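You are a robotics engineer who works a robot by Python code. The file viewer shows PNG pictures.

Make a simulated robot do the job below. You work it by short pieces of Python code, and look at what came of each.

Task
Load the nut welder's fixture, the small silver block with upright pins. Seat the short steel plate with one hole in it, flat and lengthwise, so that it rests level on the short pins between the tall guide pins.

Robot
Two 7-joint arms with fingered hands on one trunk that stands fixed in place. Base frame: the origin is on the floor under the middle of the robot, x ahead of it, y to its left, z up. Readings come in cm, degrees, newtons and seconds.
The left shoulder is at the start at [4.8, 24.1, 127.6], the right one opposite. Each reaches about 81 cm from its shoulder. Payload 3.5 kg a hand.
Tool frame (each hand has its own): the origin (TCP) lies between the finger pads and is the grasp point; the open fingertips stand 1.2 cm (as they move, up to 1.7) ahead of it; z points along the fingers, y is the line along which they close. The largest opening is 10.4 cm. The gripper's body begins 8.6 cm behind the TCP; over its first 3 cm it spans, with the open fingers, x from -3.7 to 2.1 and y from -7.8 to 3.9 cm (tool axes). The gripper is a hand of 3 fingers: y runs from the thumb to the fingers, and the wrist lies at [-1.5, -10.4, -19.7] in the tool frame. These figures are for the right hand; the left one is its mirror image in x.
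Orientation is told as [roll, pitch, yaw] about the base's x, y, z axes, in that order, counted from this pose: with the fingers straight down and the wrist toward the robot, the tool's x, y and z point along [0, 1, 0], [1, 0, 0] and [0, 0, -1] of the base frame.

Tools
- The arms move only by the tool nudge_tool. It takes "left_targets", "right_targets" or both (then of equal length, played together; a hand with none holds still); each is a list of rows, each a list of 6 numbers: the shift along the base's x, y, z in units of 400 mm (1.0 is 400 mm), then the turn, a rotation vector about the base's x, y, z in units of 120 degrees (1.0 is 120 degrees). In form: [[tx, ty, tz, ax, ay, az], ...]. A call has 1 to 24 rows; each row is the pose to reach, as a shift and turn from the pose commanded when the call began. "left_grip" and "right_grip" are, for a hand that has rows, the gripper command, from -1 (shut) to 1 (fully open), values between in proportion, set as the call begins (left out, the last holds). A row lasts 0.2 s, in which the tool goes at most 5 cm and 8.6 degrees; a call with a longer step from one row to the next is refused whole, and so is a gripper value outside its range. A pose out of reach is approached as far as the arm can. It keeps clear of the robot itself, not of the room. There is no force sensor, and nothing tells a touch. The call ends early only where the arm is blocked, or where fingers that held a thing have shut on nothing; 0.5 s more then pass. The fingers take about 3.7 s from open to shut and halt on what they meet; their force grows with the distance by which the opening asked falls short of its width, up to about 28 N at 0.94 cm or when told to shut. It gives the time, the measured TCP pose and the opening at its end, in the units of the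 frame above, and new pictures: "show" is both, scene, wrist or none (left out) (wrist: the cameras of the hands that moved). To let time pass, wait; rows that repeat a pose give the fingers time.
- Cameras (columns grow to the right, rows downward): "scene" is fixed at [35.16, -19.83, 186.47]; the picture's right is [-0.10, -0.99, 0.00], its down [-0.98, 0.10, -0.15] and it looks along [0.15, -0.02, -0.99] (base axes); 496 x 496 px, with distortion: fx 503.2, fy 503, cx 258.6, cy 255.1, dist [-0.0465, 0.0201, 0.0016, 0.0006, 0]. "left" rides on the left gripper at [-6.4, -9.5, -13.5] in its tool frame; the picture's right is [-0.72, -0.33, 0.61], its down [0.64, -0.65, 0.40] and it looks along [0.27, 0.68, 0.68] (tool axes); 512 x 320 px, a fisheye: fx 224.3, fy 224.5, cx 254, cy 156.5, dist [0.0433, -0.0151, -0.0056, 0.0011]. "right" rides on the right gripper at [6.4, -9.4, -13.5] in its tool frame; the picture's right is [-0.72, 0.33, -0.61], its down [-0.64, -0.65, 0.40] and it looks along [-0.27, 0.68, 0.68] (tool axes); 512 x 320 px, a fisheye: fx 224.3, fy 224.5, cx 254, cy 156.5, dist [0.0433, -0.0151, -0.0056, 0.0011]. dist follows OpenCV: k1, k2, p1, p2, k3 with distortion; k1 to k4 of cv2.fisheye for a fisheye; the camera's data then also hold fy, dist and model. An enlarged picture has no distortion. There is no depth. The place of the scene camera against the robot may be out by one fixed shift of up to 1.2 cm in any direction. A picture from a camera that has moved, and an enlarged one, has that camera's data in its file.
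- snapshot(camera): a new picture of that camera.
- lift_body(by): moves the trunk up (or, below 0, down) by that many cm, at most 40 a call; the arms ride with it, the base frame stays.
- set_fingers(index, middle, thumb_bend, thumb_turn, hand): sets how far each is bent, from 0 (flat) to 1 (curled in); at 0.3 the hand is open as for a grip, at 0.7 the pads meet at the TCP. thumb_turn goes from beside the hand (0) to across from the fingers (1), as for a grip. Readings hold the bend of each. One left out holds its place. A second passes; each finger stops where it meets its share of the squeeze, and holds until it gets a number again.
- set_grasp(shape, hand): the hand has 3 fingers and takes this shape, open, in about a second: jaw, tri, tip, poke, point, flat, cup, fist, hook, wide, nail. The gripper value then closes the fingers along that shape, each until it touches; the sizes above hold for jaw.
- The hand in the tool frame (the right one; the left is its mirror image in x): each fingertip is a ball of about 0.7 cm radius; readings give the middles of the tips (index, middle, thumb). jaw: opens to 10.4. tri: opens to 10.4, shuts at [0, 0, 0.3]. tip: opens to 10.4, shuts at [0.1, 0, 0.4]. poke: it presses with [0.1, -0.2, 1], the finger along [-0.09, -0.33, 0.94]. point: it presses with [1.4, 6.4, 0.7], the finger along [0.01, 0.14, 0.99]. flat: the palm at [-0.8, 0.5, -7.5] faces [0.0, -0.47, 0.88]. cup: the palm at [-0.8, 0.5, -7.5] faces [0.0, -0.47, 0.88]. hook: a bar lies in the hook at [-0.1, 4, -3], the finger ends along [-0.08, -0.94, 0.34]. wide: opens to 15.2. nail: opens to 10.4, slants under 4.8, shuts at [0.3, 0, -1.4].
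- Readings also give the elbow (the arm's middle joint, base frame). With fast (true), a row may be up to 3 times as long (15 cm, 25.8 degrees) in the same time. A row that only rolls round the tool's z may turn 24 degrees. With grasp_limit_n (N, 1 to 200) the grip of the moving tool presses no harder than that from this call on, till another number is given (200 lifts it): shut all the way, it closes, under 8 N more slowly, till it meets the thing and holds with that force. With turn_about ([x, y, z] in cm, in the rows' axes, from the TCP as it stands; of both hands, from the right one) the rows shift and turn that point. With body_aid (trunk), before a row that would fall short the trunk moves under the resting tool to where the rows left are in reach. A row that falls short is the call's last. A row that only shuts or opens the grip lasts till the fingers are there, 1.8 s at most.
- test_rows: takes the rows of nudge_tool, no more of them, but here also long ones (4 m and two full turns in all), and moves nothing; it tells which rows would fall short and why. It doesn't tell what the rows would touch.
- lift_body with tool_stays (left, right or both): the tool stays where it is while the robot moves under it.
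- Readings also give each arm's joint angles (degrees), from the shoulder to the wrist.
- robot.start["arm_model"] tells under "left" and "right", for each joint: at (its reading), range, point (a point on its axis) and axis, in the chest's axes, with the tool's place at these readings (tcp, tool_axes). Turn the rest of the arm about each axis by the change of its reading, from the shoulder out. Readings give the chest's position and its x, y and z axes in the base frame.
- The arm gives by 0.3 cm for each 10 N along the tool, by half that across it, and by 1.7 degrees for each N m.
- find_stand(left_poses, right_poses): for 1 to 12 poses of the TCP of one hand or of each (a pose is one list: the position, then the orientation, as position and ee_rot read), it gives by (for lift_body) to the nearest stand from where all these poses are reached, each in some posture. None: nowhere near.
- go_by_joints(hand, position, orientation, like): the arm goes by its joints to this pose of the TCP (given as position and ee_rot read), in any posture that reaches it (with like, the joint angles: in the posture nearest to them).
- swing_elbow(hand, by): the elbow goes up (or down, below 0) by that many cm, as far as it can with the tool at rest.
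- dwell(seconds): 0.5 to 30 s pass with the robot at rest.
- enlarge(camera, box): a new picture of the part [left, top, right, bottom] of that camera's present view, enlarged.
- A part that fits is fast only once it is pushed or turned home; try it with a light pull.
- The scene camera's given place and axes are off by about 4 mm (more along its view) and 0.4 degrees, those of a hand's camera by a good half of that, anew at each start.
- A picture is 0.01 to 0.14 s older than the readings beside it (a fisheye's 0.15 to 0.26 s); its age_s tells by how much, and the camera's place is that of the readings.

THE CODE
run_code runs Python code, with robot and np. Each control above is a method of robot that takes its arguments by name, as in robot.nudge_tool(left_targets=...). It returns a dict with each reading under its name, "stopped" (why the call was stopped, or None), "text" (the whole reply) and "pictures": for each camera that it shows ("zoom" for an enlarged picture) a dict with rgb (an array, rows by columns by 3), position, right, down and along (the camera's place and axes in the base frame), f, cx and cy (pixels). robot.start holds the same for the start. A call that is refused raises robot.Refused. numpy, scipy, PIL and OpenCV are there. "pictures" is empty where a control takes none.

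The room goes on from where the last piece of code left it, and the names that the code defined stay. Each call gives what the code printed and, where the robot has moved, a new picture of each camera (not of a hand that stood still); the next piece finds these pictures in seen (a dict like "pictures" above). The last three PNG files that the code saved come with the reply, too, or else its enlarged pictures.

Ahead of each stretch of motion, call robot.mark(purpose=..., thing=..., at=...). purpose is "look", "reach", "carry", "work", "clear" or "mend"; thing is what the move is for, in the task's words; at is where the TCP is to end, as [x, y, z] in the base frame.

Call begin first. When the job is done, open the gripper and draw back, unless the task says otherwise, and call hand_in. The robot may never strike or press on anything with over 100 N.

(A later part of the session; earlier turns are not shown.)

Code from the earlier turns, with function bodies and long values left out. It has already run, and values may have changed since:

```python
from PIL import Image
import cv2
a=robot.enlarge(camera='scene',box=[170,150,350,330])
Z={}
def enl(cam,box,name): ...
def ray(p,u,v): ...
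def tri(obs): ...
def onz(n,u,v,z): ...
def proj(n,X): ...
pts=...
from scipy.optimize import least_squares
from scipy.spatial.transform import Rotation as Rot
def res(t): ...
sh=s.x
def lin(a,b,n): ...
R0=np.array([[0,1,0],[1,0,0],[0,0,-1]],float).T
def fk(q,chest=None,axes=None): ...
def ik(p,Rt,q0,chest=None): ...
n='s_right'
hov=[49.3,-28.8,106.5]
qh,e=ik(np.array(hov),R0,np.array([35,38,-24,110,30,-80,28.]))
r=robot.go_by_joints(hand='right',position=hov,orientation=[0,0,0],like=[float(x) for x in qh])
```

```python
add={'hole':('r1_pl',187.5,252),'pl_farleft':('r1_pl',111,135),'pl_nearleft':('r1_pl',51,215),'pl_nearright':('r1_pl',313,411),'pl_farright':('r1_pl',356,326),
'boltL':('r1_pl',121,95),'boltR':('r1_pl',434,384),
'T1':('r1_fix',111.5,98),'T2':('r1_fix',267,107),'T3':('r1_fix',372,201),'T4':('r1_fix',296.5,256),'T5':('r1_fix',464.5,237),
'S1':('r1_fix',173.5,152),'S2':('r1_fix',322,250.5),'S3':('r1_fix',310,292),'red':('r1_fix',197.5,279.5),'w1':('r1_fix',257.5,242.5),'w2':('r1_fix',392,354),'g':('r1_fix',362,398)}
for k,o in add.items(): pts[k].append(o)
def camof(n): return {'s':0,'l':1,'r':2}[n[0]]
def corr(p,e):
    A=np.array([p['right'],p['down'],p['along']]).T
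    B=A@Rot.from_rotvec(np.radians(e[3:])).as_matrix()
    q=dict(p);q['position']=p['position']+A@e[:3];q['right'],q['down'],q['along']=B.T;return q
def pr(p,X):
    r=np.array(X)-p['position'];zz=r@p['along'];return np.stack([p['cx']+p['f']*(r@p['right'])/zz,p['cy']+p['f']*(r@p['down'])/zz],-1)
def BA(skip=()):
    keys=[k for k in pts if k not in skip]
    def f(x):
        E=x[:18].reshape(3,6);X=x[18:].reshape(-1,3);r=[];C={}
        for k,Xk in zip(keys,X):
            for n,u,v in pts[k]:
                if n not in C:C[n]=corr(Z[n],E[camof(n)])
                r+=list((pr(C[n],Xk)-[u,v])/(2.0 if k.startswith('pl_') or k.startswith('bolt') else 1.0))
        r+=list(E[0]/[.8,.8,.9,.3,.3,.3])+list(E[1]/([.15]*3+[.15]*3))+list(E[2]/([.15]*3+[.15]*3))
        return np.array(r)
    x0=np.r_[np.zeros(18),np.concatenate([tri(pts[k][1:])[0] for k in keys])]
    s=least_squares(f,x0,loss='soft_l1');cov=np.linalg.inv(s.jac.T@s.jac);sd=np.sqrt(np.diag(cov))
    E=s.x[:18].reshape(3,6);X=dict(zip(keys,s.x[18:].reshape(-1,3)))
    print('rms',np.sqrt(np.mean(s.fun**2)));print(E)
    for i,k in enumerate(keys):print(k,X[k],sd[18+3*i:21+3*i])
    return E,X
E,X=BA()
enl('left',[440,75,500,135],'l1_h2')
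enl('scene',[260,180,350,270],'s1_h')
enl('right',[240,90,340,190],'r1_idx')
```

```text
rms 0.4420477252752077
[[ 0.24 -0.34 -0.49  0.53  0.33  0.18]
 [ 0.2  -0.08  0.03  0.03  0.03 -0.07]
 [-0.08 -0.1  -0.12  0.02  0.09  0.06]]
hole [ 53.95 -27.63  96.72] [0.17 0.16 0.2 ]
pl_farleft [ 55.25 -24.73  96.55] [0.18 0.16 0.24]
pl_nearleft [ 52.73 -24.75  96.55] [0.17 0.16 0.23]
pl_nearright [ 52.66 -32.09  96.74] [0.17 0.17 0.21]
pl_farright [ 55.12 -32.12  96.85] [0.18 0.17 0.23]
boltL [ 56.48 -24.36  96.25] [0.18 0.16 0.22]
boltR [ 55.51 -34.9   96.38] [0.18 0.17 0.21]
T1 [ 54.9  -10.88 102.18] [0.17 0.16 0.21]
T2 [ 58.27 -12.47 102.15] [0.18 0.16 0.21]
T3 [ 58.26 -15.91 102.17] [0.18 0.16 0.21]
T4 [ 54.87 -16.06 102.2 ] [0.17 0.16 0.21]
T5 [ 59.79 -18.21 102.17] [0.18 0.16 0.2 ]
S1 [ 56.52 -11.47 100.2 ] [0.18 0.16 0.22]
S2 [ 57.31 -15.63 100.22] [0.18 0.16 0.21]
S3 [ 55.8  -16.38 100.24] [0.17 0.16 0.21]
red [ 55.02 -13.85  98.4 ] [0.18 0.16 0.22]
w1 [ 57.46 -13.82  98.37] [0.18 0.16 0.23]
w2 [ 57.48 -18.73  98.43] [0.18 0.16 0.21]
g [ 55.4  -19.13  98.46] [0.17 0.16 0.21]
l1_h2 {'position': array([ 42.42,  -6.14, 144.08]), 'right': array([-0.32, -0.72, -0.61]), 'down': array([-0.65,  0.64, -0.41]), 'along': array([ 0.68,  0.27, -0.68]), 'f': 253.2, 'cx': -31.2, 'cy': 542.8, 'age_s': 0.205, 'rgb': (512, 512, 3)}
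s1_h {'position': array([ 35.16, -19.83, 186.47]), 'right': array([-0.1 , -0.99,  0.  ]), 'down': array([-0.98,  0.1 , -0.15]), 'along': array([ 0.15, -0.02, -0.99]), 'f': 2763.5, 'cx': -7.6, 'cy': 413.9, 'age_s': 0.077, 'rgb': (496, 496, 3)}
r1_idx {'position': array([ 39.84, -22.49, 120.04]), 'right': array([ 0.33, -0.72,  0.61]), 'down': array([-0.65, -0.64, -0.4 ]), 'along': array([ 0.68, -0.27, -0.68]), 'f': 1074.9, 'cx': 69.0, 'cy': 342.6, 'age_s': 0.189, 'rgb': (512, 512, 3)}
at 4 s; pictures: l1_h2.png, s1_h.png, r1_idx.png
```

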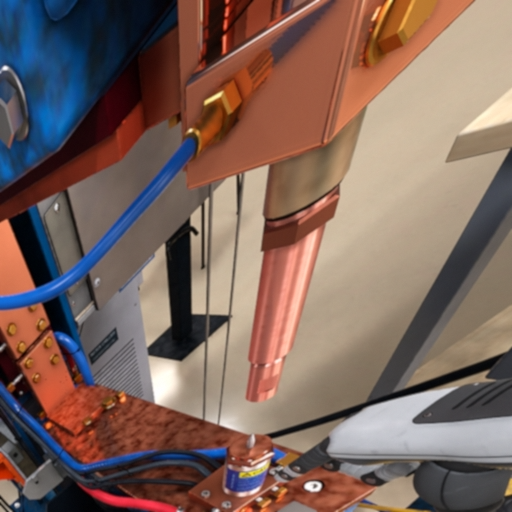

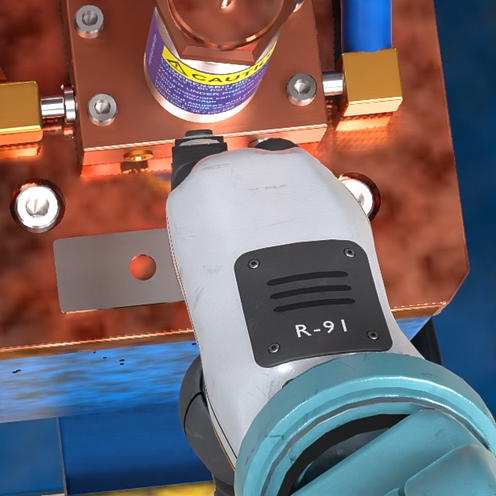

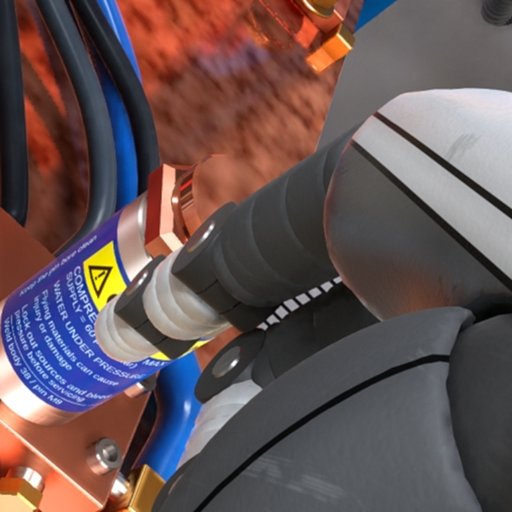

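```python
def cz():
    for n in list(Z):
        if not n.startswith('C') and not n.endswith('c'): Z['C'+n]=corr(Z[n],E[camof(n)])
enl('left',[460,110,500,150],'l1_h3')
enl('right',[225,105,295,175],'r1_el')
cz()
for z in (108,110,112):print(z,'mid knuckle',onz('Cs1_h',275,139,z),'idx',onz('Cs1_h',197,130,z),'idx pip',onz('Cs1_h',197,140,z),'shell',onz('Cs1_h',250,149,z+3))
print('tip',tri([('Cs_head',333,291),('Cl_pl',114,28),('Cr_head',231,334)]))
print('plug1',tri([('Cs_pl',281,155),('Cl_pl',141,189),('Cr_pl',378,221),('Cr1_pl',327,212)]))
print('plug1 face',tri([('Cr_pl',374,225),('Cr1_pl',322,218),('Cl_pl',146,194)]))
print('cap',tri([('Cs1_h',102,107),('Cl_pl',52,193),('Cr_pl',352,109),('Cr1_pl',298,47)]))
for z in (98,99):print('base front',onz('Cs1_h',207,124,z))
for z in (104,105,106,107):print('hex',z,onz('Cs1_h',192,60,z),onz('Cs1_h',255,64,z))
```

```text
l1_h3 {'position': array([ 42.42,  -6.14, 144.08]), 'right': array([-0.32, -0.72, -0.61]), 'down': array([-0.65,  0.64, -0.41]), 'along': array([ 0.68,  0.27, -0.68]), 'f': 808.6, 'cx': -1015.5, 'cy': 416.0, 'age_s': 0.205, 'rgb': (512, 512, 3)}
r1_el {'position': array([ 39.84, -22.49, 120.04]), 'right': array([ 0.33, -0.72,  0.61]), 'down': array([-0.65, -0.64, -0.4 ]), 'along': array([ 0.68, -0.27, -0.68]), 'f': 1602.9, 'cx': 211.5, 'cy': 377.5, 'age_s': 0.189, 'rgb': (512, 512, 3)}
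108 mid knuckle [ 55.04 -30.99 108.  ] idx [ 55.55 -28.74 108.  ] idx pip [ 55.25 -28.7  108.  ] shell [ 54.08 -29.84 111.  ]
110 mid knuckle [ 54.54 -30.71 110.  ] idx [ 55.04 -28.52 110.  ] idx pip [ 54.75 -28.49 110.  ] shell [ 53.59 -29.58 113.  ]
112 mid knuckle [ 54.04 -30.44 112.  ] idx [ 54.53 -28.3  112.  ] idx pip [ 54.25 -28.27 112.  ] shell [ 53.1  -29.32 115.  ]
tip (array([ 60.09, -30.21, 108.99]), [0.09, 0.05, 0.09])
plug1 (array([ 56.91, -29.91,  97.3 ]), [0.05, 0.06, 0.02, 0.05])
plug1 face (array([ 56.62, -29.88,  97.29]), [0.06, 0.02, 0.06])
cap (array([ 58.99, -26.73,  98.84]), [0.01, 0.06, 0.04, 0.03])
base front [ 58.27 -30.19  98.  ]
base front [ 58.02 -30.07  99.  ]
hex 104 [ 58.81 -29.29 104.  ] [ 58.48 -31.22 104.  ]
hex 105 [ 58.53 -29.18 105.  ] [ 58.2  -31.08 105.  ]
hex 106 [ 58.25 -29.07 106.  ] [ 57.92 -30.95 106.  ]
hex 107 [ 57.97 -28.96 107.  ] [ 57.64 -30.82 107.  ]
at 4 s; pictures: l1_h3.png, r1_el.png
```

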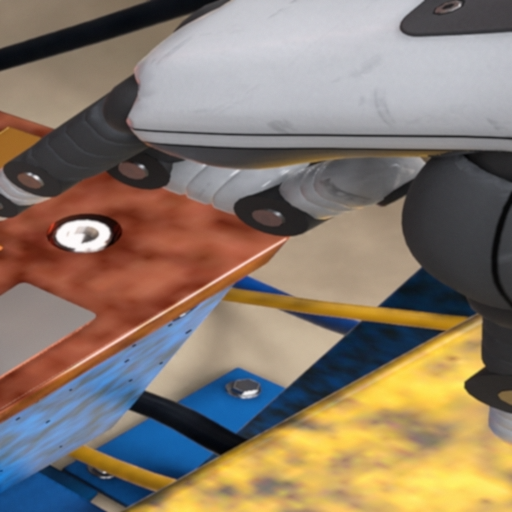

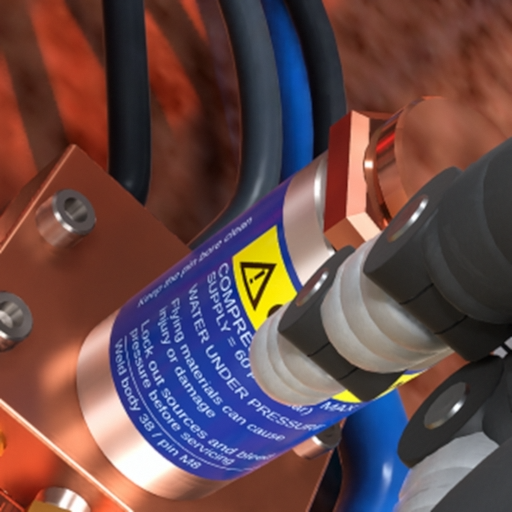

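```python
T=np.array(r['right_position'])
for k,o in {'midPIP':[('Cl1_h3',131,170),('Cr1_idx',226,362)],'idxPIP':[('Cl1_h3',30,179),('Cr1_idx',200,238)],'shell line':[('Cl1_h3',131,127),('Cr1_idx',374,113)]}.items():
    x,e=tri(o);print(k,x,x-T,e)
enl('left',[445,100,485,140],'l1_h4')
enl('left',[425,85,465,125],'l1_el')
enl('scene',[280,160,330,210],'s1_el')
```

```text
midPIP [ 52.71 -29.27 109.46] [ 3.45 -0.49  3.04] [0.02, 0.02]
idxPIP [ 53.9  -27.63 110.04] [4.64 1.15 3.62] [0.03, 0.03]
shell line [ 52.05 -26.86 114.56] [2.79 1.92 8.14] [0.04, 0.04]
l1_h4 {'position': array([ 42.42,  -6.14, 144.08]), 'right': array([-0.32, -0.72, -0.61]), 'down': array([-0.65,  0.64, -0.41]), 'along': array([ 0.68,  0.27, -0.68]), 'f': 958.0, 'cx': -1058.3, 'cy': 493.4, 'age_s': 0.205, 'rgb': (512, 512, 3)}
l1_el {'position': array([ 42.42,  -6.14, 144.08]), 'right': array([-0.32, -0.72, -0.61]), 'down': array([-0.65,  0.64, -0.41]), 'along': array([ 0.68,  0.27, -0.68]), 'f': 1145.5, 'cx': -1072.7, 'cy': 622.7, 'age_s': 0.205, 'rgb': (512, 512, 3)}
s1_el {'position': array([ 35.16, -19.83, 186.47]), 'right': array([-0.1 , -0.99,  0.  ]), 'down': array([-0.98,  0.1 , -0.15]), 'along': array([ 0.15, -0.02, -0.99]), 'f': 4964.0, 'cx': -211.1, 'cy': 941.3, 'age_s': 0.077, 'rgb': (496, 496, 3)}
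at 4 s; pictures: l1_h4.png, l1_el.png, s1_el.png
```

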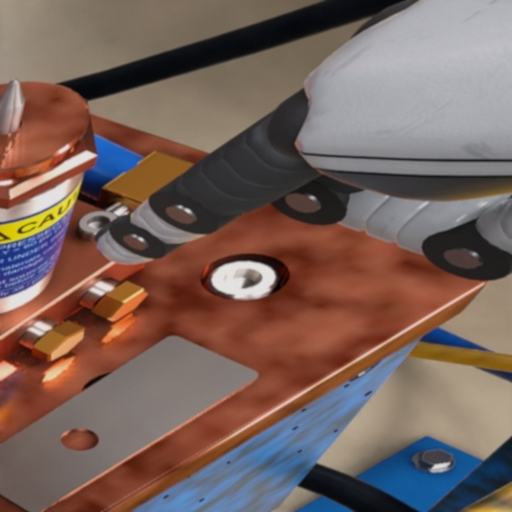

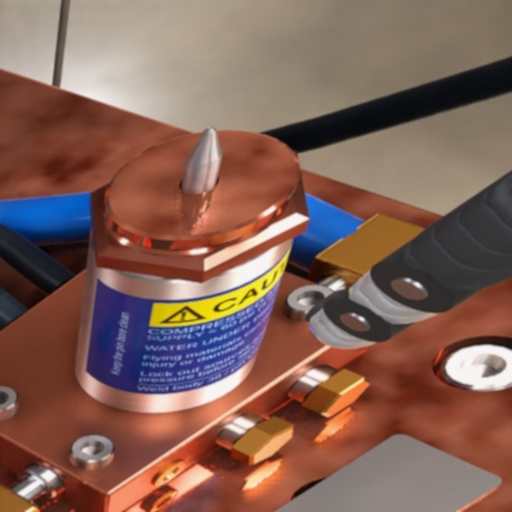

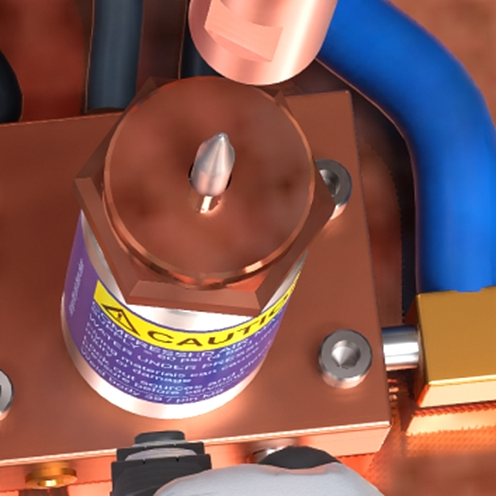

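```python
cmd=np.array(hov,float);cmdR=Rot.identity()
def move(ws,rots=None,**kw):
    global cmd,cmdR,r
    rows=[]
    for i,w in enumerate(ws):
        rv=np.zeros(3) if rots is None else (rots[i]*cmdR.inv()).as_rotvec(degrees=True)/120
        rows.append([float(x) for x in np.r_[(np.array(w)-cmd)/40,rv]])
    r=robot.nudge_tool(right_targets=rows,**kw)
    cmd=np.array(ws[-1],float)
    if rots is not None:cmdR=rots[-1]
    print('stopped',r['stopped'],'t',r['time'],'cmd',cmd)
    for k in ['position','ee_rot','width','bend','fingertips','joint angles']:print(k,r['right_'+k])
    return r
def ease(a,b,n): 
    a=np.array(a,float);b=np.array(b,float)
    return [a+(b-a)*(0.5-0.5*np.cos(np.pi*(i+1)/n)) for i in range(n)]
g=lambda w:2*w/10.4-1
tgt=[53.0,-28.3,99.5]
robot.mark(purpose='reach',thing='short steel plate with one hole',at=tgt)
move(ease(cmd,tgt,12),right_grip=g(3.6))
enl('right',[190,130,300,240],'r2_pl')
enl('left',[435,110,495,170],'l2_pl')
enl('right',[85,20,205,140],'r2_fix')
```

```text
stopped None t 6.4 cmd [ 53.  -28.3  99.5]
position [52.84, -28.31, 99.66]
ee_rot [-0.1, -0.1, 0.2]
width 3.56
bend [0.68, 0.93, 0.47, 1.0]
fingertips [[0.2, 2.48, -1.37], [-0.91, -0.4, -4.72], [0.22, -2.65, -1.48]]
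joint angles [36.3, 38.6, -23.9, 107.3, 32.3, -84.8, 29.2]
r2_pl {'position': array([ 43.53, -21.84, 113.13]), 'right': array([ 0.33, -0.72,  0.61]), 'down': array([-0.65, -0.64, -0.41]), 'along': array([ 0.69, -0.27, -0.68]), 'f': 980.8, 'cx': 299.3, 'cy': 120.2, 'age_s': 0.187, 'rgb': (512, 512, 3)}
l2_pl {'position': array([ 42.39,  -6.12, 144.09]), 'right': array([-0.32, -0.72, -0.61]), 'down': array([-0.65,  0.64, -0.41]), 'along': array([ 0.68,  0.27, -0.68]), 'f': 657.9, 'cx': -666.6, 'cy': 337.4, 'age_s': 0.204, 'rgb': (512, 512, 3)}
r2_fix {'position': array([ 43.53, -21.84, 113.13]), 'right': array([ 0.33, -0.72,  0.61]), 'down': array([-0.65, -0.64, -0.41]), 'along': array([ 0.69, -0.27, -0.68]), 'f': 596.9, 'cx': 644.2, 'cy': 538.0, 'age_s': 0.187, 'rgb': (512, 512, 3)}
at 6 s; pictures: scene, right, r2_pl.png, l2_pl.png, r2_fix.png
```

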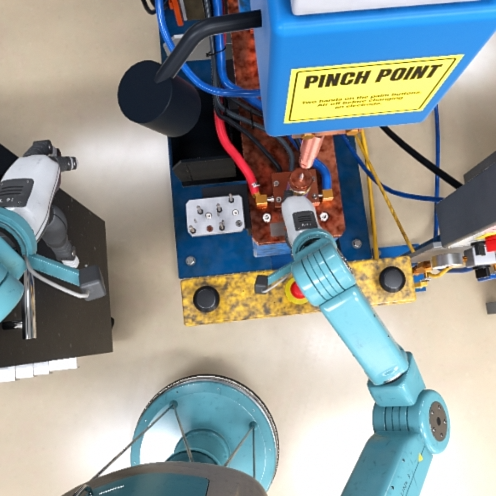

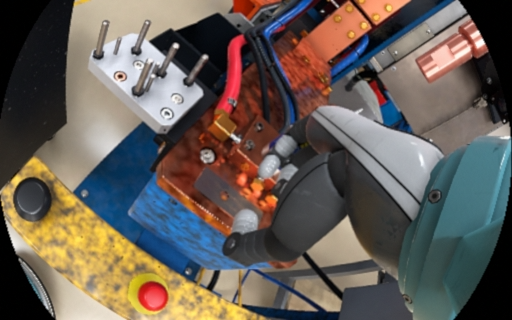

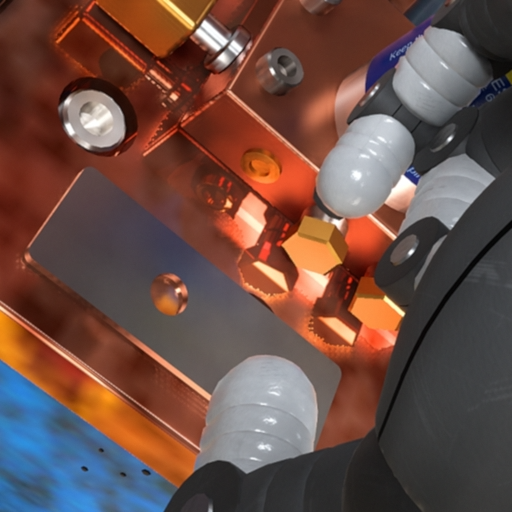

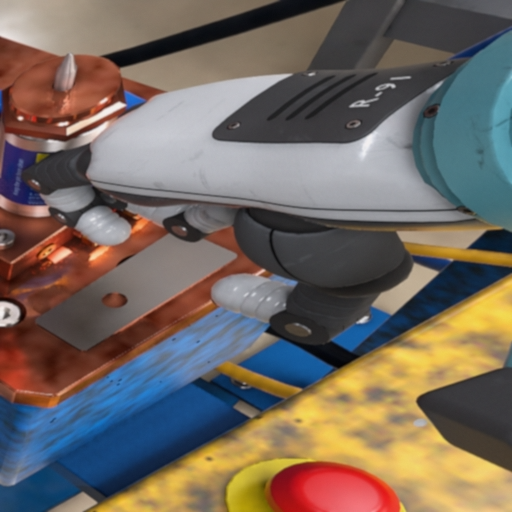

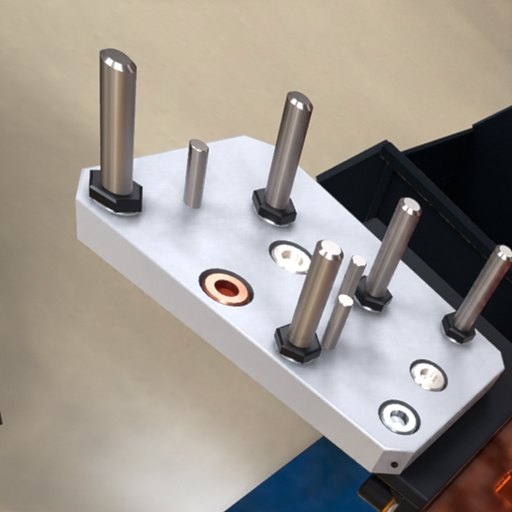

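```python
s=robot.snapshot(camera='right');print(s['text'])
enl('right',[250,110,330,190],'r2_idx')
enl('left',[435,105,470,140],'l2_idx')
enl('scene',[275,170,325,220],'s2_idx')
add={'hole':('r2_pl',169.5,294),'pl_farleft':('r2_pl',89,163),'pl_nearleft':('r2_pl',23,254),'boltL':('r2_pl',92,119),
'T1':('r2_fix',118,57),'T2':('r2_fix',300,99),'T3':('r2_fix',411,205),'T4':('r2_fix',330,247),'T5':('r2_fix',506,251),
'S1':('r2_fix',198,145),'S2':('r2_fix',359,260.5),'S3':('r2_fix',345.5,300),'red':('r2_fix',226,288),'w2':('r2_fix',429,375),'g':('r2_fix',399,417)}
for k,o in add.items(): pts[k].append(o)
E,X=BA();cz()
```

```text
taken
r2_idx {'position': array([ 43.53, -21.84, 113.13]), 'right': array([ 0.33, -0.72,  0.61]), 'down': array([-0.65, -0.64, -0.41]), 'along': array([ 0.69, -0.27, -0.68]), 'f': 1370.5, 'cx': 24.6, 'cy': 298.0, 'age_s': 0.187, 'rgb': (512, 512, 3)}
l2_idx {'position': array([ 42.39,  -6.12, 144.09]), 'right': array([-0.32, -0.72, -0.61]), 'down': array([-0.65,  0.64, -0.41]), 'along': array([ 0.68,  0.27, -0.68]), 'f': 1290.5, 'cx': -1308.9, 'cy': 532.6, 'age_s': 0.204, 'rgb': (512, 512, 3)}
s2_idx {'position': array([ 35.16, -19.83, 186.47]), 'right': array([-0.1 , -0.99,  0.  ]), 'down': array([-0.98,  0.1 , -0.15]), 'along': array([ 0.15, -0.02, -0.99]), 'f': 4972.5, 'cx': -162.1, 'cy': 843.4, 'age_s': 0.075, 'rgb': (496, 496, 3)}
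rms 1.4815644485778776
[[ 0.11 -0.17  0.2   0.52  0.35 -0.06]
 [ 0.49  0.03  0.05 -0.09 -0.03 -0.14]
 [ 0.02 -0.08 -0.3   0.19 -0.18  0.03]]
hole [ 53.71 -27.41  97.04] [0.19 0.17 0.23]
pl_farleft [ 54.96 -24.53  97.  ] [0.21 0.17 0.25]
pl_nearleft [ 52.48 -24.55  96.92] [0.2  0.17 0.27]
pl_nearright [ 52.43 -31.86  97.12] [0.2  0.18 0.24]
pl_farright [ 54.86 -31.87  97.24] [0.2  0.17 0.24]
boltL [ 56.16 -24.16  96.71] [0.2  0.17 0.25]
boltR [ 55.26 -34.63  96.75] [0.2  0.18 0.24]
T1 [ 54.54 -10.88 102.6 ] [0.2  0.17 0.23]
T2 [ 57.86 -12.43 102.58] [0.2  0.17 0.23]
T3 [ 57.85 -15.82 102.62] [0.2  0.17 0.23]
T4 [ 54.5  -15.98 102.7 ] [0.19 0.17 0.23]
T5 [ 59.37 -18.08 102.64] [0.21 0.17 0.23]
S1 [ 56.11 -11.44 100.68] [0.2  0.17 0.23]
S2 [ 56.91 -15.54 100.73] [0.2  0.17 0.23]
S3 [ 55.42 -16.28 100.74] [0.2  0.17 0.24]
red [ 54.65 -13.79  98.92] [0.2  0.17 0.24]
w1 [ 57.07 -13.77  98.83] [0.21 0.17 0.25]
w2 [ 57.09 -18.6   98.92] [0.2  0.17 0.24]
g [ 55.05 -18.99  98.96] [0.2  0.17 0.24]
at 6 s; pictures: r2_idx.png, l2_idx.png, s2_idx.png
```

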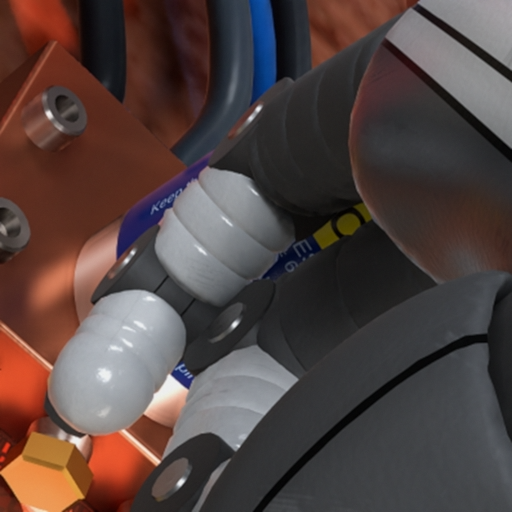

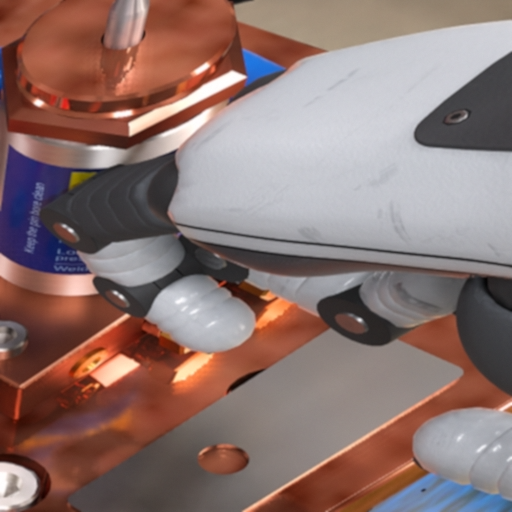

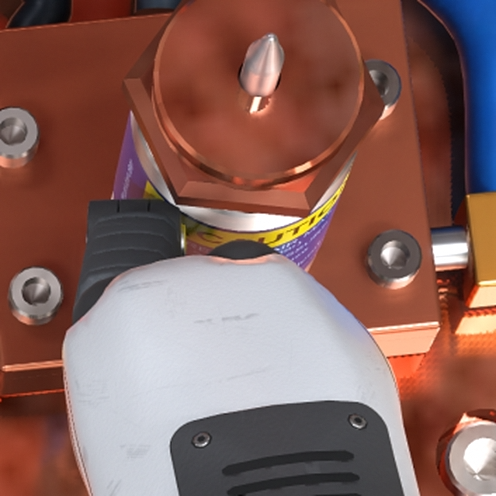

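```python
def viewof(n):
    n=n[1:] if n.startswith('C') else n
    return n.split('_')[0]
def BA2(verbose=True):
    keys=list(pts);views=sorted({viewof(o[0]) for k in keys for o in pts[k] if o[0][0]=='r'});nv=len(views)
    def f(x):
        E=x[:18].reshape(3,6);V=dict(zip(views,x[18:18+6*nv].reshape(-1,6)));X=x[18+6*nv:].reshape(-1,3);r=[];C={}
        for k,Xk in zip(keys,X):
            for n,u,v in pts[k]:
                if n not in C:C[n]=corr(Z[n],E[camof(n)]+V.get(viewof(n),0))
                r+=list((pr(C[n],Xk)-[u,v])/(2.0 if k.startswith('pl_') or k.startswith('bolt') else 0.8))
        r+=list(E[0]/[.8,.8,.9,.3,.3,.3])+list(E[1]/([.17]*3+[.2]*3))+list(E[2]/([.15]*3+[.15]*3))
        for v in views:r+=list(V[v]/([.06]*3+[.12]*3))
        D=dict(zip(keys,X))
        for grp in (['T1','T2','T3','T4','T5'],['S1','S2','S3'],['hole','pl_farleft','pl_nearleft','pl_nearright','pl_farright']):
            zz=np.array([D[k][2] for k in grp]);r+=list((zz-zz.mean())/0.02)
        return np.array(r)
    x0=np.r_[np.zeros(18+6*nv),np.concatenate([tri(pts[k][1:])[0] for k in keys])]
    s=least_squares(f,x0,loss='soft_l1');sd=np.sqrt(np.diag(np.linalg.inv(s.jac.T@s.jac)))
    E=s.x[:18].reshape(3,6);V=dict(zip(views,s.x[18:18+6*nv].reshape(-1,6)));X=dict(zip(keys,s.x[18+6*nv:].reshape(-1,3)))
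    print('rms',np.sqrt(np.mean(s.fun**2)));print(E);print(V)
    if verbose:
        for i,k in enumerate(keys):print(k,X[k],sd[18+6*nv+3*i:21+6*nv+3*i])
    return E,V,X
E,V,X=BA2()
def cz():
    for n in list(Z):
        if not n.startswith('C') and not n.endswith('c'): Z['C'+n]=corr(Z[n],E[camof(n)]+V.get(viewof(n),0))
cz()
T=np.array(r['right_position'])
for k,o in {'idxPIP':[('Cl2_idx',67,232),('Cr2_idx',249,120)],'idxDIP':[('Cl2_idx',118,297),('Cr2_idx',124,262)],'midPIP':[('Cl2_idx',211,258),('Cr2_idx',226,322)],'midDIP':[('Cl2_idx',351,323),('Cr2_idx',171,479)],
 'idxtip':[('Cl2_idx',224,321),('Cr2_idx',100,385)],'thtip':[('Cl2_idx',445,441),('Cr2_pl',266,402)],
 'hexcorner':[('Cl2_idx',127,135),('Cs2_idx',175,203)],'pinbase':[('Cl2_idx',124,38),('Cs2_idx',260,78)]}.items():
    x,e=tri(o);print(k,x,x-T,e)
for z in (103.5,104,104.5):print(onz('Cs2_idx',180,200,z),onz('Cs2_idx',90,200,z))
print(r['text'])
```

```text
rms 0.507405005145028
[[ 0.16 -0.29 -0.68  0.58  0.29  0.14]
 [ 0.1  -0.02  0.09 -0.   -0.03 -0.06]
 [-0.01 -0.03 -0.1   0.1  -0.09  0.14]]
{'r': array([ 0.02, -0.  , -0.  ,  0.04,  0.03,  0.  ]), 'r1': array([-0.08, -0.08,  0.02,  0.07, -0.07,  0.01]), 'r2': array([ 0.03,  0.07, -0.03, -0.05, -0.02,  0.06])}
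hole [ 54.06 -27.51  96.53] [0.17 0.15 0.19]
pl_farleft [ 55.3  -24.6   96.52] [0.17 0.15 0.19]
pl_nearleft [ 52.77 -24.59  96.52] [0.17 0.15 0.19]
pl_nearright [ 52.77 -32.    96.53] [0.17 0.16 0.19]
pl_farright [ 55.29 -32.05  96.53] [0.17 0.16 0.19]
boltL [ 56.58 -24.22  96.08] [0.18 0.15 0.22]
boltR [ 55.63 -34.81  96.17] [0.18 0.16 0.22]
T1 [ 54.98 -10.7  102.09] [0.16 0.15 0.19]
T2 [ 58.35 -12.3  102.08] [0.17 0.15 0.19]
T3 [ 58.34 -15.76 102.08] [0.17 0.15 0.19]
T4 [ 54.96 -15.9  102.1 ] [0.16 0.14 0.19]
T5 [ 59.89 -18.06 102.09] [0.17 0.15 0.19]
S1 [ 56.59 -11.29 100.12] [0.17 0.15 0.2 ]
S2 [ 57.4  -15.47 100.12] [0.17 0.15 0.2 ]
S3 [ 55.89 -16.22 100.13] [0.17 0.15 0.2 ]
red [ 55.11 -13.67  98.27] [0.17 0.15 0.21]
w1 [ 57.55 -13.65  98.28] [0.17 0.15 0.21]
w2 [ 57.57 -18.58  98.31] [0.17 0.15 0.2 ]
g [ 55.5  -18.98  98.32] [0.17 0.15 0.2 ]
idxPIP [ 58.5  -27.28 103.65] [5.66 1.03 3.99] [0.01, 0.01]
idxDIP [ 57.29 -27.54 101.38] [4.45 0.77 1.72] [0.01, 0.01]
midPIP [ 56.41 -28.68 102.56] [ 3.57 -0.37  2.9 ] [0.01, 0.01]
midDIP [ 53.5  -28.58 102.68] [ 0.66 -0.27  3.02] [0.01, 0.01]
idxtip [ 55.49 -28.17 101.1 ] [2.65 0.14 1.44] [0.09, 0.09]
thtip [ 50.99 -28.32 100.6 ] [-1.85 -0.01  0.94] [0.07, 0.07]
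hexcorner [ 58.5  -28.55 106.06] [ 5.66 -0.24  6.4 ] [0.1, 0.1]
pinbase [ 60.26 -30.17 106.72] [ 7.42 -1.86  7.06] [0.03, 0.03]
[ 59.18 -28.94 103.5 ] [ 59.34 -27.38 103.5 ]
[ 59.04 -28.88 104.  ] [ 59.2  -27.33 104.  ]
[ 58.89 -28.83 104.5 ] [ 59.06 -27.29 104.5 ]
time: 6.4
left_position: [51.68, 0.31, 130.46]
left_ee_rot: [-0.1, 0.0, 0.0]
left_width: 10.36
left_shape: jaw
left_bend: [0.3, 0.3, 0.3, 0.97]
left_fingertips: [[-0.53, 5.79, 0.22], [1.02, 5.93, 0.39], [0.04, -5.88, 0.16]]
left_joint angles: [106.9, 5.5, -61.5, 79.1, 59.6, -108.3, 62.4]
left_elbow: [33.97, 24.68, 135.26]
right_position: [52.84, -28.31, 99.66]
right_ee_rot: [-0.1, -0.1, 0.2]
right_width: 3.56
right_shape: nail
right_bend: [0.68, 0.93, 0.47, 1.0]
right_fingertips: [[0.2, 2.48, -1.37], [-0.91, -0.4, -4.72], [0.22, -2.65, -1.48]]
right_joint angles: [36.3, 38.6, -23.9, 107.3, 32.3, -84.8, 29.2]
right_elbow: [19.51, -42.19, 108.12]
right joints allow a turn about the tool's z of: [50.0, -130.0]
trunk travel left (down, up): [-37.1, 38.3]
chest position: [2.81, 0.15, 127.78]
chest axes: [[0.997, 0.0, -0.0771], [0.0, 1.0, -0.0002], [0.0771, 0.0002, 0.997]]
at 6 s; pictures: none, as the robot has not moved
```

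```python
Z['s_all']=a['pictures']['zoom'];cz()
def ortho(n,z,x0,x1,y0,y1,s=45,name=None):
    xs=np.arange(x1,x0,-1/s);ys=np.arange(y1,y0,-1/s)
    G=np.stack(list(np.meshgrid(xs,ys,indexing='ij'))+[np.full((len(xs),len(ys)),z)],-1)
    uv=pr(Z[n],G).astype(np.float32);im=cv2.remap(Z[n]['rgb'],uv[...,0],uv[...,1],cv2.INTER_CUBIC)
    for x in range(int(np.ceil(x0)),int(x1)+1):
        v=int((x1-x)*s);cv2.putText(im,str(x),(0,v+4),0,.4,(0,255,0))
        for y in range(int(np.ceil(y0)),int(y1)+1):
            u=int((y1-y)*s);cv2.circle(im,(u,v),1,(0,255,0),-1)
            if x==int(np.ceil(x0)):cv2.putText(im,str(y),(u-14,12),0,.35,(0,255,0))
    if name:Image.fromarray(im).save(name)
    return im
ortho('Cs_all',96.35,49,63,-38,-18,name='o1.png')
enl('right',[250,148,290,188],'r2_tip')
enl('left',[450,125,482,157],'l2_th')
for k,o in {'elbowFR':[('Cs_pl',103,117),('Cl_fix',369,83),('Cr_pl',283,88)],'elbowFL':[('Cs_pl',38,122),('Cl_fix',326,103),('Cr_pl',241,55)],
 'blkTL':[('Cs_pl',149,133),('Cr1_pl',243,68),('Cr2_pl',228,91),('Cl_fix',420,69)],'blkBL':[('Cr1_pl',205,101),('Cr2_pl',183,126),('Cl_fix',418,88)],
 'plug1 face':[('Cr_pl',374,225),('Cr1_pl',322,218),('Cl_pl',146,194),('Cr2_pl',311,254)]}.items():print(k,*tri(o))
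print([onz('Cr2_pl',u,v,96.35) for u,v in [(0,305),(195,448)]],[onz('Cr1_pl',u,v,96.35) for u,v in [(0,235),(372,510)]])
```

```text
r2_tip {'position': array([ 43.53, -21.84, 113.13]), 'right': array([ 0.33, -0.72,  0.61]), 'down': array([-0.65, -0.64, -0.41]), 'along': array([ 0.69, -0.27, -0.68]), 'f': 1910.0, 'cx': 117.9, 'cy': 156.7, 'age_s': 0.187, 'rgb': (512, 512, 3)}
l2_th {'position': array([ 42.39,  -6.12, 144.09]), 'right': array([-0.32, -0.72, -0.61]), 'down': array([-0.65,  0.64, -0.41]), 'along': array([ 0.68,  0.27, -0.68]), 'f': 1279.6, 'cx': -1472.6, 'cy': 390.5, 'age_s': 0.204, 'rgb': (512, 512, 3)}
elbowFR [ 58.62 -24.42  97.74] [0.07, 0.02, 0.05]
elbowFL [ 58.73 -22.62  97.81] [0.13, 0.19, 0.13]
blkTL [ 57.85 -25.83  98.19] [0.08, 0.06, 0.08, 0.11]
blkBL [ 57.77 -25.86  96.41] [0.03, 0.06, 0.07]
plug1 face [ 56.72 -29.77  97.16] [0.06, 0.03, 0.07, 0.04]
[array([ 51.77, -24.79,  96.35]), array([ 51.79, -29.55,  96.35])] [array([ 51.78, -24.04,  96.35]), array([ 51.79, -34.48,  96.35])]
at 6 s; pictures: o1.png, r2_tip.png, l2_th.png
```

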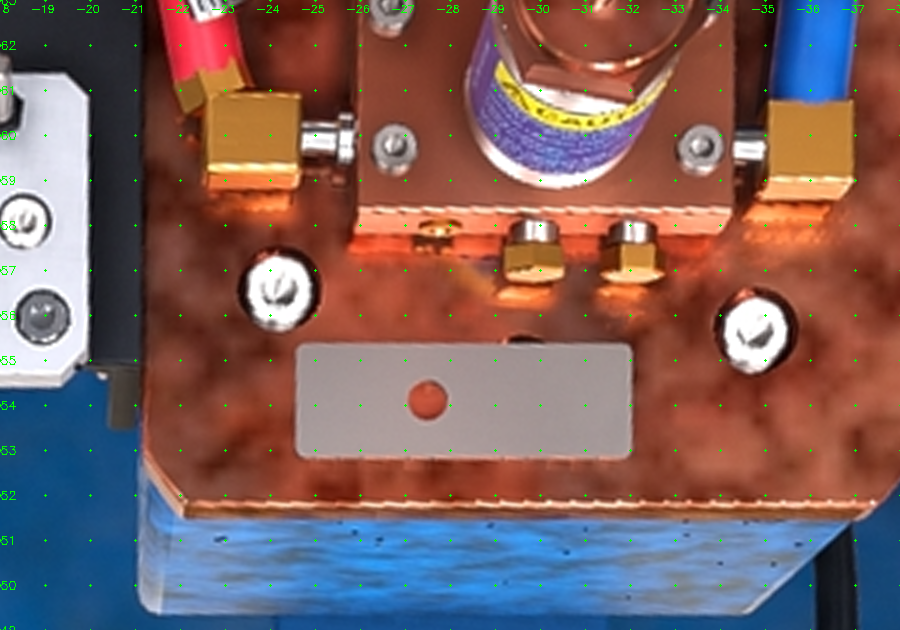

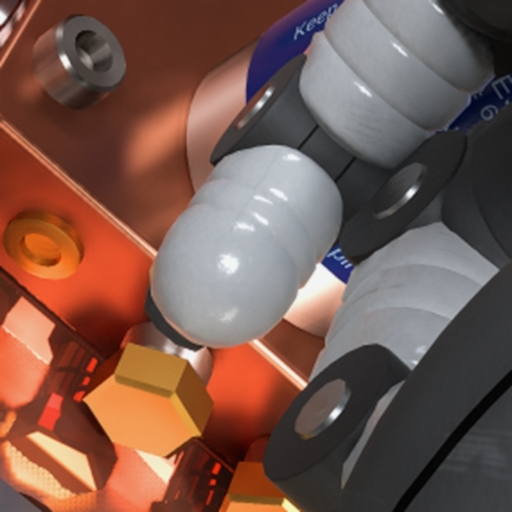

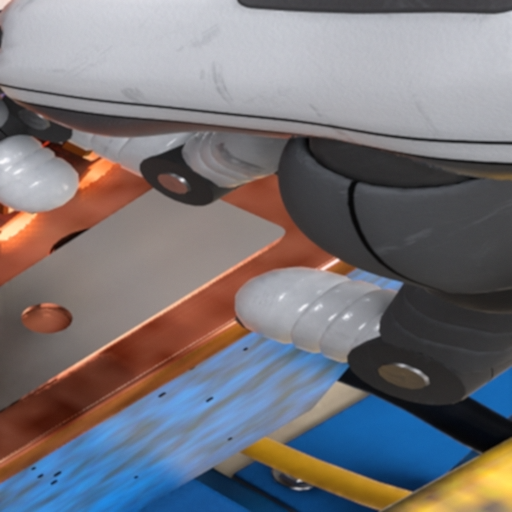

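```python
cz()
def ony(n,u,v,y):
    o,d=ray(Z[n],u,v);return o+d*(y-o[1])/d[1]
b0=ony('Cr2_tip',226,272,-28.11);print('ball',b0,b0-T)
o,d=ray(Z['Cr2_tip'],226,272);b1=T+[2.48,.2,1.37];b0=o+d*((b1-o)@d);print(b0-T)
for uv,dy in [((147,315),.43),((146,305),.43),((151,293),.43),((175,338),0),((195,347),-.25)]:print(uv,ony('Cr2_tip',*uv,b0[1]+dy)-b0)
tb=ony('Cl2_th',270,303,-28.1);print('thumb ball',tb-T,'IP',ony('Cl2_th',403,376,-27.2)-T,'nail',ony('Cl2_th',238,322,-27.67)-tb)
T1=np.array([49.26,-28.78,106.42])
print('open DIP',tri([('Cl1_h4',137,244),('Cr1_idx',141,279)])[0]-T1)
print(proj('Cr2_pl',T+[-2.65,.22,1.48]),proj('Cl2_th',T+[-2.65,.22,1.48]),proj('Cr2_tip',b1),proj('Cl2_idx',b1))
Image.fromarray(Z['l1_el']['rgb'][270:370,290:410]).resize((720,600),Image.BICUBIC).save('c1.png')
Image.fromarray(Z['r_box']['rgb'][170:290,50:170]).resize((720,720),Image.BICUBIC).save('c2.png')
Image.fromarray(np.hstack([Z['s_right']['rgb'][150:270,255:375],Z['s_right']['rgb'][360:480,290:410]])).resize((1200,600),Image.BICUBIC).save('c3.png')
```

```text
ball [ 55.61 -28.11 101.02] [2.77 0.2  1.36]
[2.64 0.27 1.49]
(147, 315) [-0.81  0.43 -0.3 ]
(146, 305) [-0.62  0.43 -0.41]
(151, 293) [-0.45  0.43 -0.42]
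(175, 338) [-0.66  0.   -0.44]
(195, 347) [-0.55 -0.25 -0.48]
thumb ball [-1.99  0.21  1.16] IP [-4.61  1.11  2.63] nail [ 0.1   0.43 -0.48]
open DIP [5.44 1.01 1.36]
[253.18 429.03] [311.07 314.74] [217.63 292.71] [224.93 330.74]
at 6 s; pictures: c1.png, c2.png, c3.png
```

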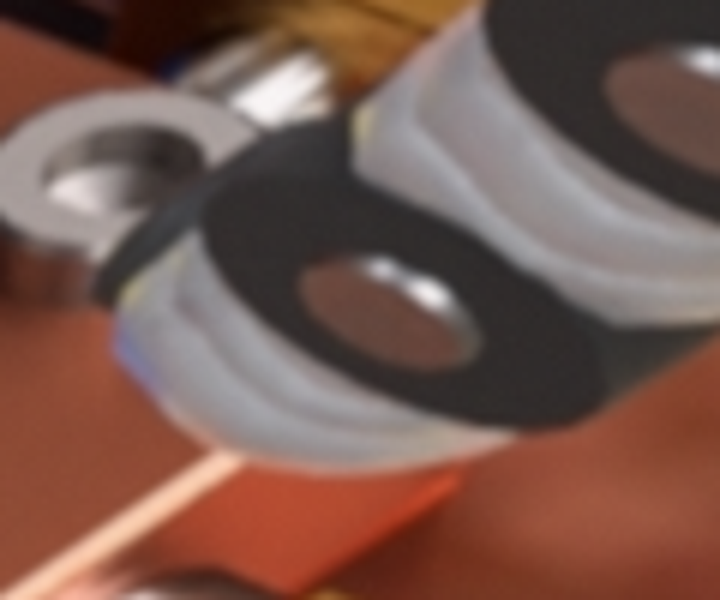

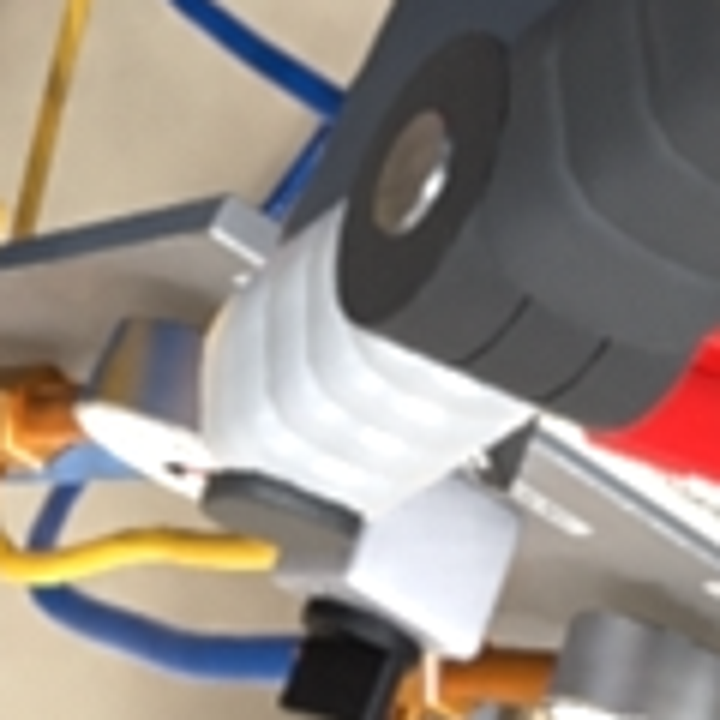

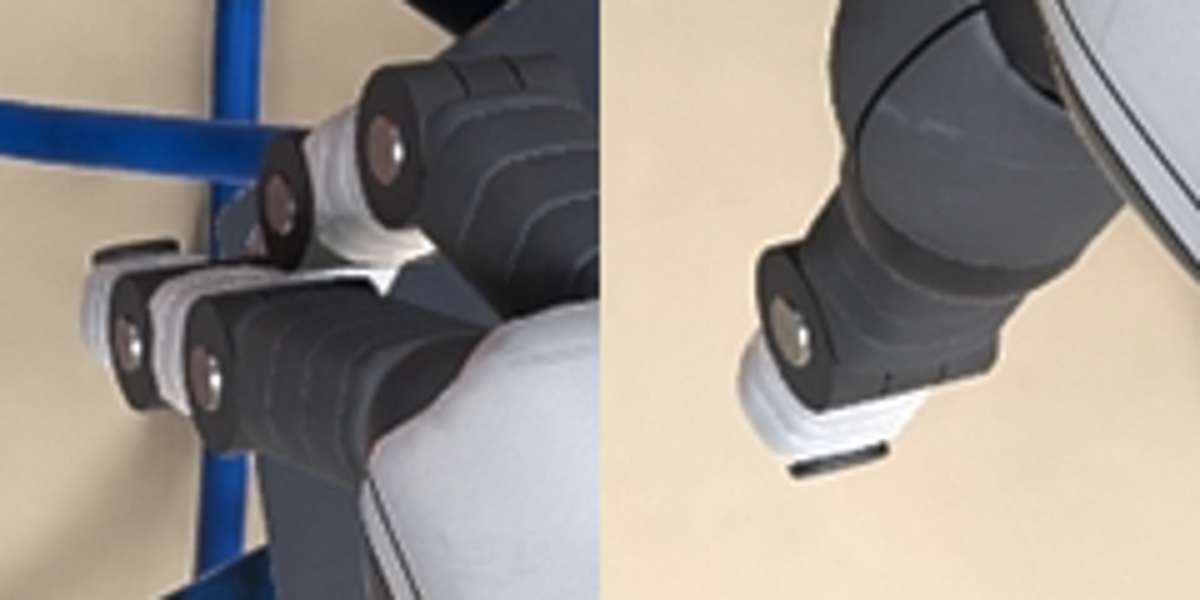

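```python
def RR(yaw,tilt=0): return Rot.from_euler('y',-tilt,degrees=True)*Rot.from_euler('z',yaw,degrees=True)
def trap(n,k=2):
    v=np.minimum(np.minimum(np.arange(1,n+1),np.arange(n,0,-1))/(k+1),1);return np.cumsum(v)/v.sum()
def rowsof(ws,rots): return [[float(x) for x in np.r_[(np.array(w)-cmd)/40,(R*cmdR.inv()).as_rotvec(degrees=True)/120]] for w,R in zip(ws,rots)]
tgt=np.array([53.7,-28.3,98.6])
S=trap(13)
ws=[cmd+(tgt-cmd)*s**2+np.array([-1.2,0,0])*np.sin(np.pi*s**0.7) for s in S];rs=[RR(90*s,2*s) for s in S]
print(np.array(ws))
ex=[[53.9,-28.3,96.4],[53.9,-28.3,100],[53.9,-27,104],[55,-22,104.5],[56,-18,104.5],[56.6,-14,104],[56.6,-14,100]]
t=robot.test_rows(right_targets=rowsof(ws+ex,rs+[rs[-1]]*len(ex)));print(t['text'])
q=np.array(r['right_joint angles'])
for p in [tgt]+ex:
    q,e=ik(np.array(p),rs[-1].as_matrix()@R0,q);J=fk(q)[2];print(np.round(q),round(e,2),J[3],J[5])
for uv in [(320,170),(345,190),(365,218),(373,240),(385,280)]:
    print(uv,[onz('Cs1_h',*uv,106.42+h)-T1 for h in (9,10.5,12)])
print('hex',onz('Cs2_idx',306,216,106),onz('Cs2_idx',175,205,106))
```

```text
[[ 52.68 -28.3   99.5 ]
 [ 52.34 -28.3   99.49]
 [ 52.05 -28.3   99.47]
 [ 51.91 -28.3   99.43]
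 [ 51.89 -28.3   99.38]
 [ 51.98 -28.3   99.31]
 [ 52.15 -28.3   99.23]
 [ 52.38 -28.3   99.14]
 [ 52.67 -28.3   99.02]
 [ 52.99 -28.3   98.9 ]
 [ 53.34 -28.3   98.76]
 [ 53.58 -28.3   98.65]
 [ 53.7  -28.3   98.6 ]]
every row is in reach
right fingertips at the last pose, as now bent (base frame): [[56.4, -11.5, 101.4], [57.3, -14.4, 104.7], [56.3, -16.6, 101.5]]
[  54.   29.  -18.   62.   72. -102.  -80.] 0.0 [ 27.2 -37.6 112.4] [ 54.53 -38.75 118.37]
[ 54.  28. -19.  59.  71. -99. -83.] 0.0 [ 27.1  -37.24 111.94] [ 54.73 -38.75 116.17]
[  56.   29.  -18.   62.   72. -103.  -79.] 0.0 [ 27.59 -37.63 113.01] [ 54.73 -38.75 119.77]
[  59.   28.  -18.   66.   73. -106.  -73.] 0.0 [ 28.44 -37.36 114.16] [ 54.73 -37.45 123.77]
[  61.   23.  -20.   66.   71. -104.  -69.] 0.0 [ 29.79 -34.73 114.23] [ 55.83 -32.45 124.27]
[  63.   18.  -22.   64.   68. -102.  -67.] 0.0 [ 30.86 -32.35 114.57] [ 56.83 -28.45 124.27]
[ 64.  14. -24.  62.  66. -99. -65.] 0.0 [ 31.55 -30.   114.65] [ 57.43 -24.45 123.77]
[ 60.  14. -25.  60.  65. -95. -69.] 0.0 [ 30.78 -29.87 113.12] [ 57.43 -24.45 119.77]
(320, 170) [array([ 3.02, -2.17,  9.  ]), array([ 2.67, -1.94, 10.5 ]), array([ 2.31, -1.71, 12.  ])]
(345, 190) [array([ 2.41, -2.76,  9.  ]), array([ 2.07, -2.52, 10.5 ]), array([ 1.72, -2.28, 12.  ])]
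(365, 218) [array([ 1.59, -3.19,  9.  ]), array([ 1.27, -2.94, 10.5 ]), array([ 0.94, -2.69, 12.  ])]
(373, 240) [array([ 0.98, -3.33,  9.  ]), array([ 0.66, -3.08, 10.5 ]), array([ 0.35, -2.82, 12.  ])]
(385, 280) [array([-0.13, -3.51,  9.  ]), array([-0.42, -3.25, 10.5 ]), array([-0.71, -2.99, 12.  ])]
hex [ 57.97 -30.75 106.  ] [ 58.39 -28.58 106.  ]
at 6 s; pictures: scene
```

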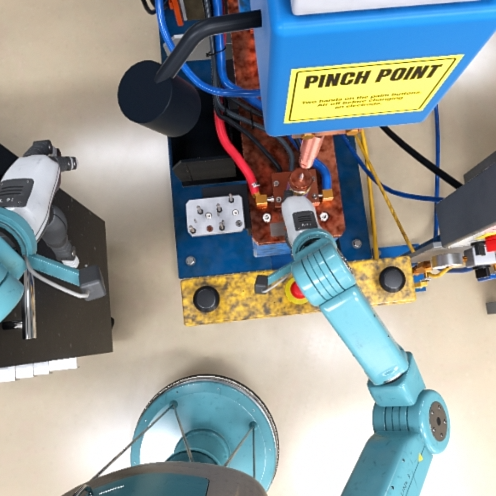

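```python
enl('scene',[270,195,390,335],'s2_wr');cz()
print('holder FL bottom',tri([('Cl1_h2',330,143),('Cr_head',291,92)]))
print('upper tip',tri([('Cl1_h2',261,393),('Cr_head',251,305),('Cs_head',337,276)]))
def onx(n,u,v,x):
    o,d=ray(Z[n],u,v);return o+d*(x-o[0])/d[0]
for nm,p1,p2 in [('tip',(244,297),(264,311)),('shank',(262,262),(283,279)),('hex',(304,178),(337,207)),('brass',(327,138),(365,176))]:
    m=onx('Cr_head',(p1[0]+p2[0])/2,(p1[1]+p2[1])/2,60.2)
    rr=[]
    for p in (p1,p2):
        o,d=ray(Z['Cr_head'],*p);nn=np.array([-d[1],d[0]]);nn/=np.linalg.norm(nn);rr.append(round(float((np.array([60.2,-30.17])-o[:2])@nn),2))
    print(nm,m,rr)
for z in (128,131,134,137):print(z,onz('Cl1_h2',195,140,z),onz('Cl1_h2',60,285,z),onz('Cl_head',270,142,z),'|',onz('Cs_head',262,158,z),onz('Cs_head',190,156,z),onz('Cs_head',130,110,z))
x,R,J=fk(r['right_joint angles']);im=Z['s2_wr']['rgb'].copy()
for j in J[4:]:
    u,v=proj('Cs2_wr',j);cv2.circle(im,(int(u),int(v)),3,(255,0,0),-1)
for rad in (4,5):
  for t in np.linspace(0,6.28,60):
    u,v=proj('Cs2_wr',J[5]+rad*np.array([np.cos(t),np.sin(t),0]));cv2.circle(im,(int(u),int(v)),1,(255,0,0),-1)
Image.fromarray(im).resize((900,900)).save('w.png')
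enl('left',[215,0,345,110],'l2_lamp')
```

```text
s2_wr {'position': array([ 35.16, -19.83, 186.47]), 'right': array([-0.1 , -0.99,  0.  ]), 'down': array([-0.98,  0.1 , -0.15]), 'along': array([ 0.15, -0.02, -0.99]), 'f': 1775.3, 'cx': -5.0, 'cy': 213.1, 'age_s': 0.075, 'rgb': (496, 496, 3)}
holder FL bottom (array([ 56.77, -26.32, 133.56]), [0.01, 0.01])
upper tip (array([ 59.96, -30.07, 114.76]), [0.27, 0.23, 0.36])
tip [ 60.2  -30.45 114.95] [-0.84, 1.41]
shank [ 60.2  -30.16 119.81] [-1.12, 1.13]
hex [ 60.2  -29.95 128.65] [-1.69, 1.31]
brass [ 60.2  -30.07 131.92] [-1.73, 1.63]
128 [ 81.95 -44.43 128.  ] [ 83.04 -27.25 128.  ] [ 98.13 -24.83 128.  ] | [ 65.22 -23.45 128.  ] [ 65.96 -17.94 128.  ] [ 70.26 -13.65 128.  ]
131 [ 74.53 -37.24 131.  ] [ 75.42 -23.29 131.  ] [ 87.66 -21.33 131.  ] | [ 63.7  -23.28 131.  ] [ 64.41 -18.05 131.  ] [ 68.49 -13.98 131.  ]
134 [ 67.11 -30.06 134.  ] [ 67.8  -19.34 134.  ] [ 77.2  -17.83 134.  ] | [ 62.19 -23.1  134.  ] [ 62.86 -18.15 134.  ] [ 66.72 -14.3  134.  ]
137 [ 59.69 -22.88 137.  ] [ 60.17 -15.38 137.  ] [ 66.73 -14.33 137.  ] | [ 60.67 -22.93 137.  ] [ 61.3  -18.26 137.  ] [ 64.94 -14.62 137.  ]
l2_lamp {'position': array([ 42.39,  -6.12, 144.09]), 'right': array([-0.32, -0.72, -0.61]), 'down': array([-0.65,  0.64, -0.41]), 'along': array([ 0.68,  0.27, -0.68]), 'f': 716.1, 'cx': 147.7, 'cy': 643.9, 'age_s': 0.204, 'rgb': (512, 512, 3)}
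at 6 s; pictures: s2_wr.png, w.png, l2_lamp.png
```

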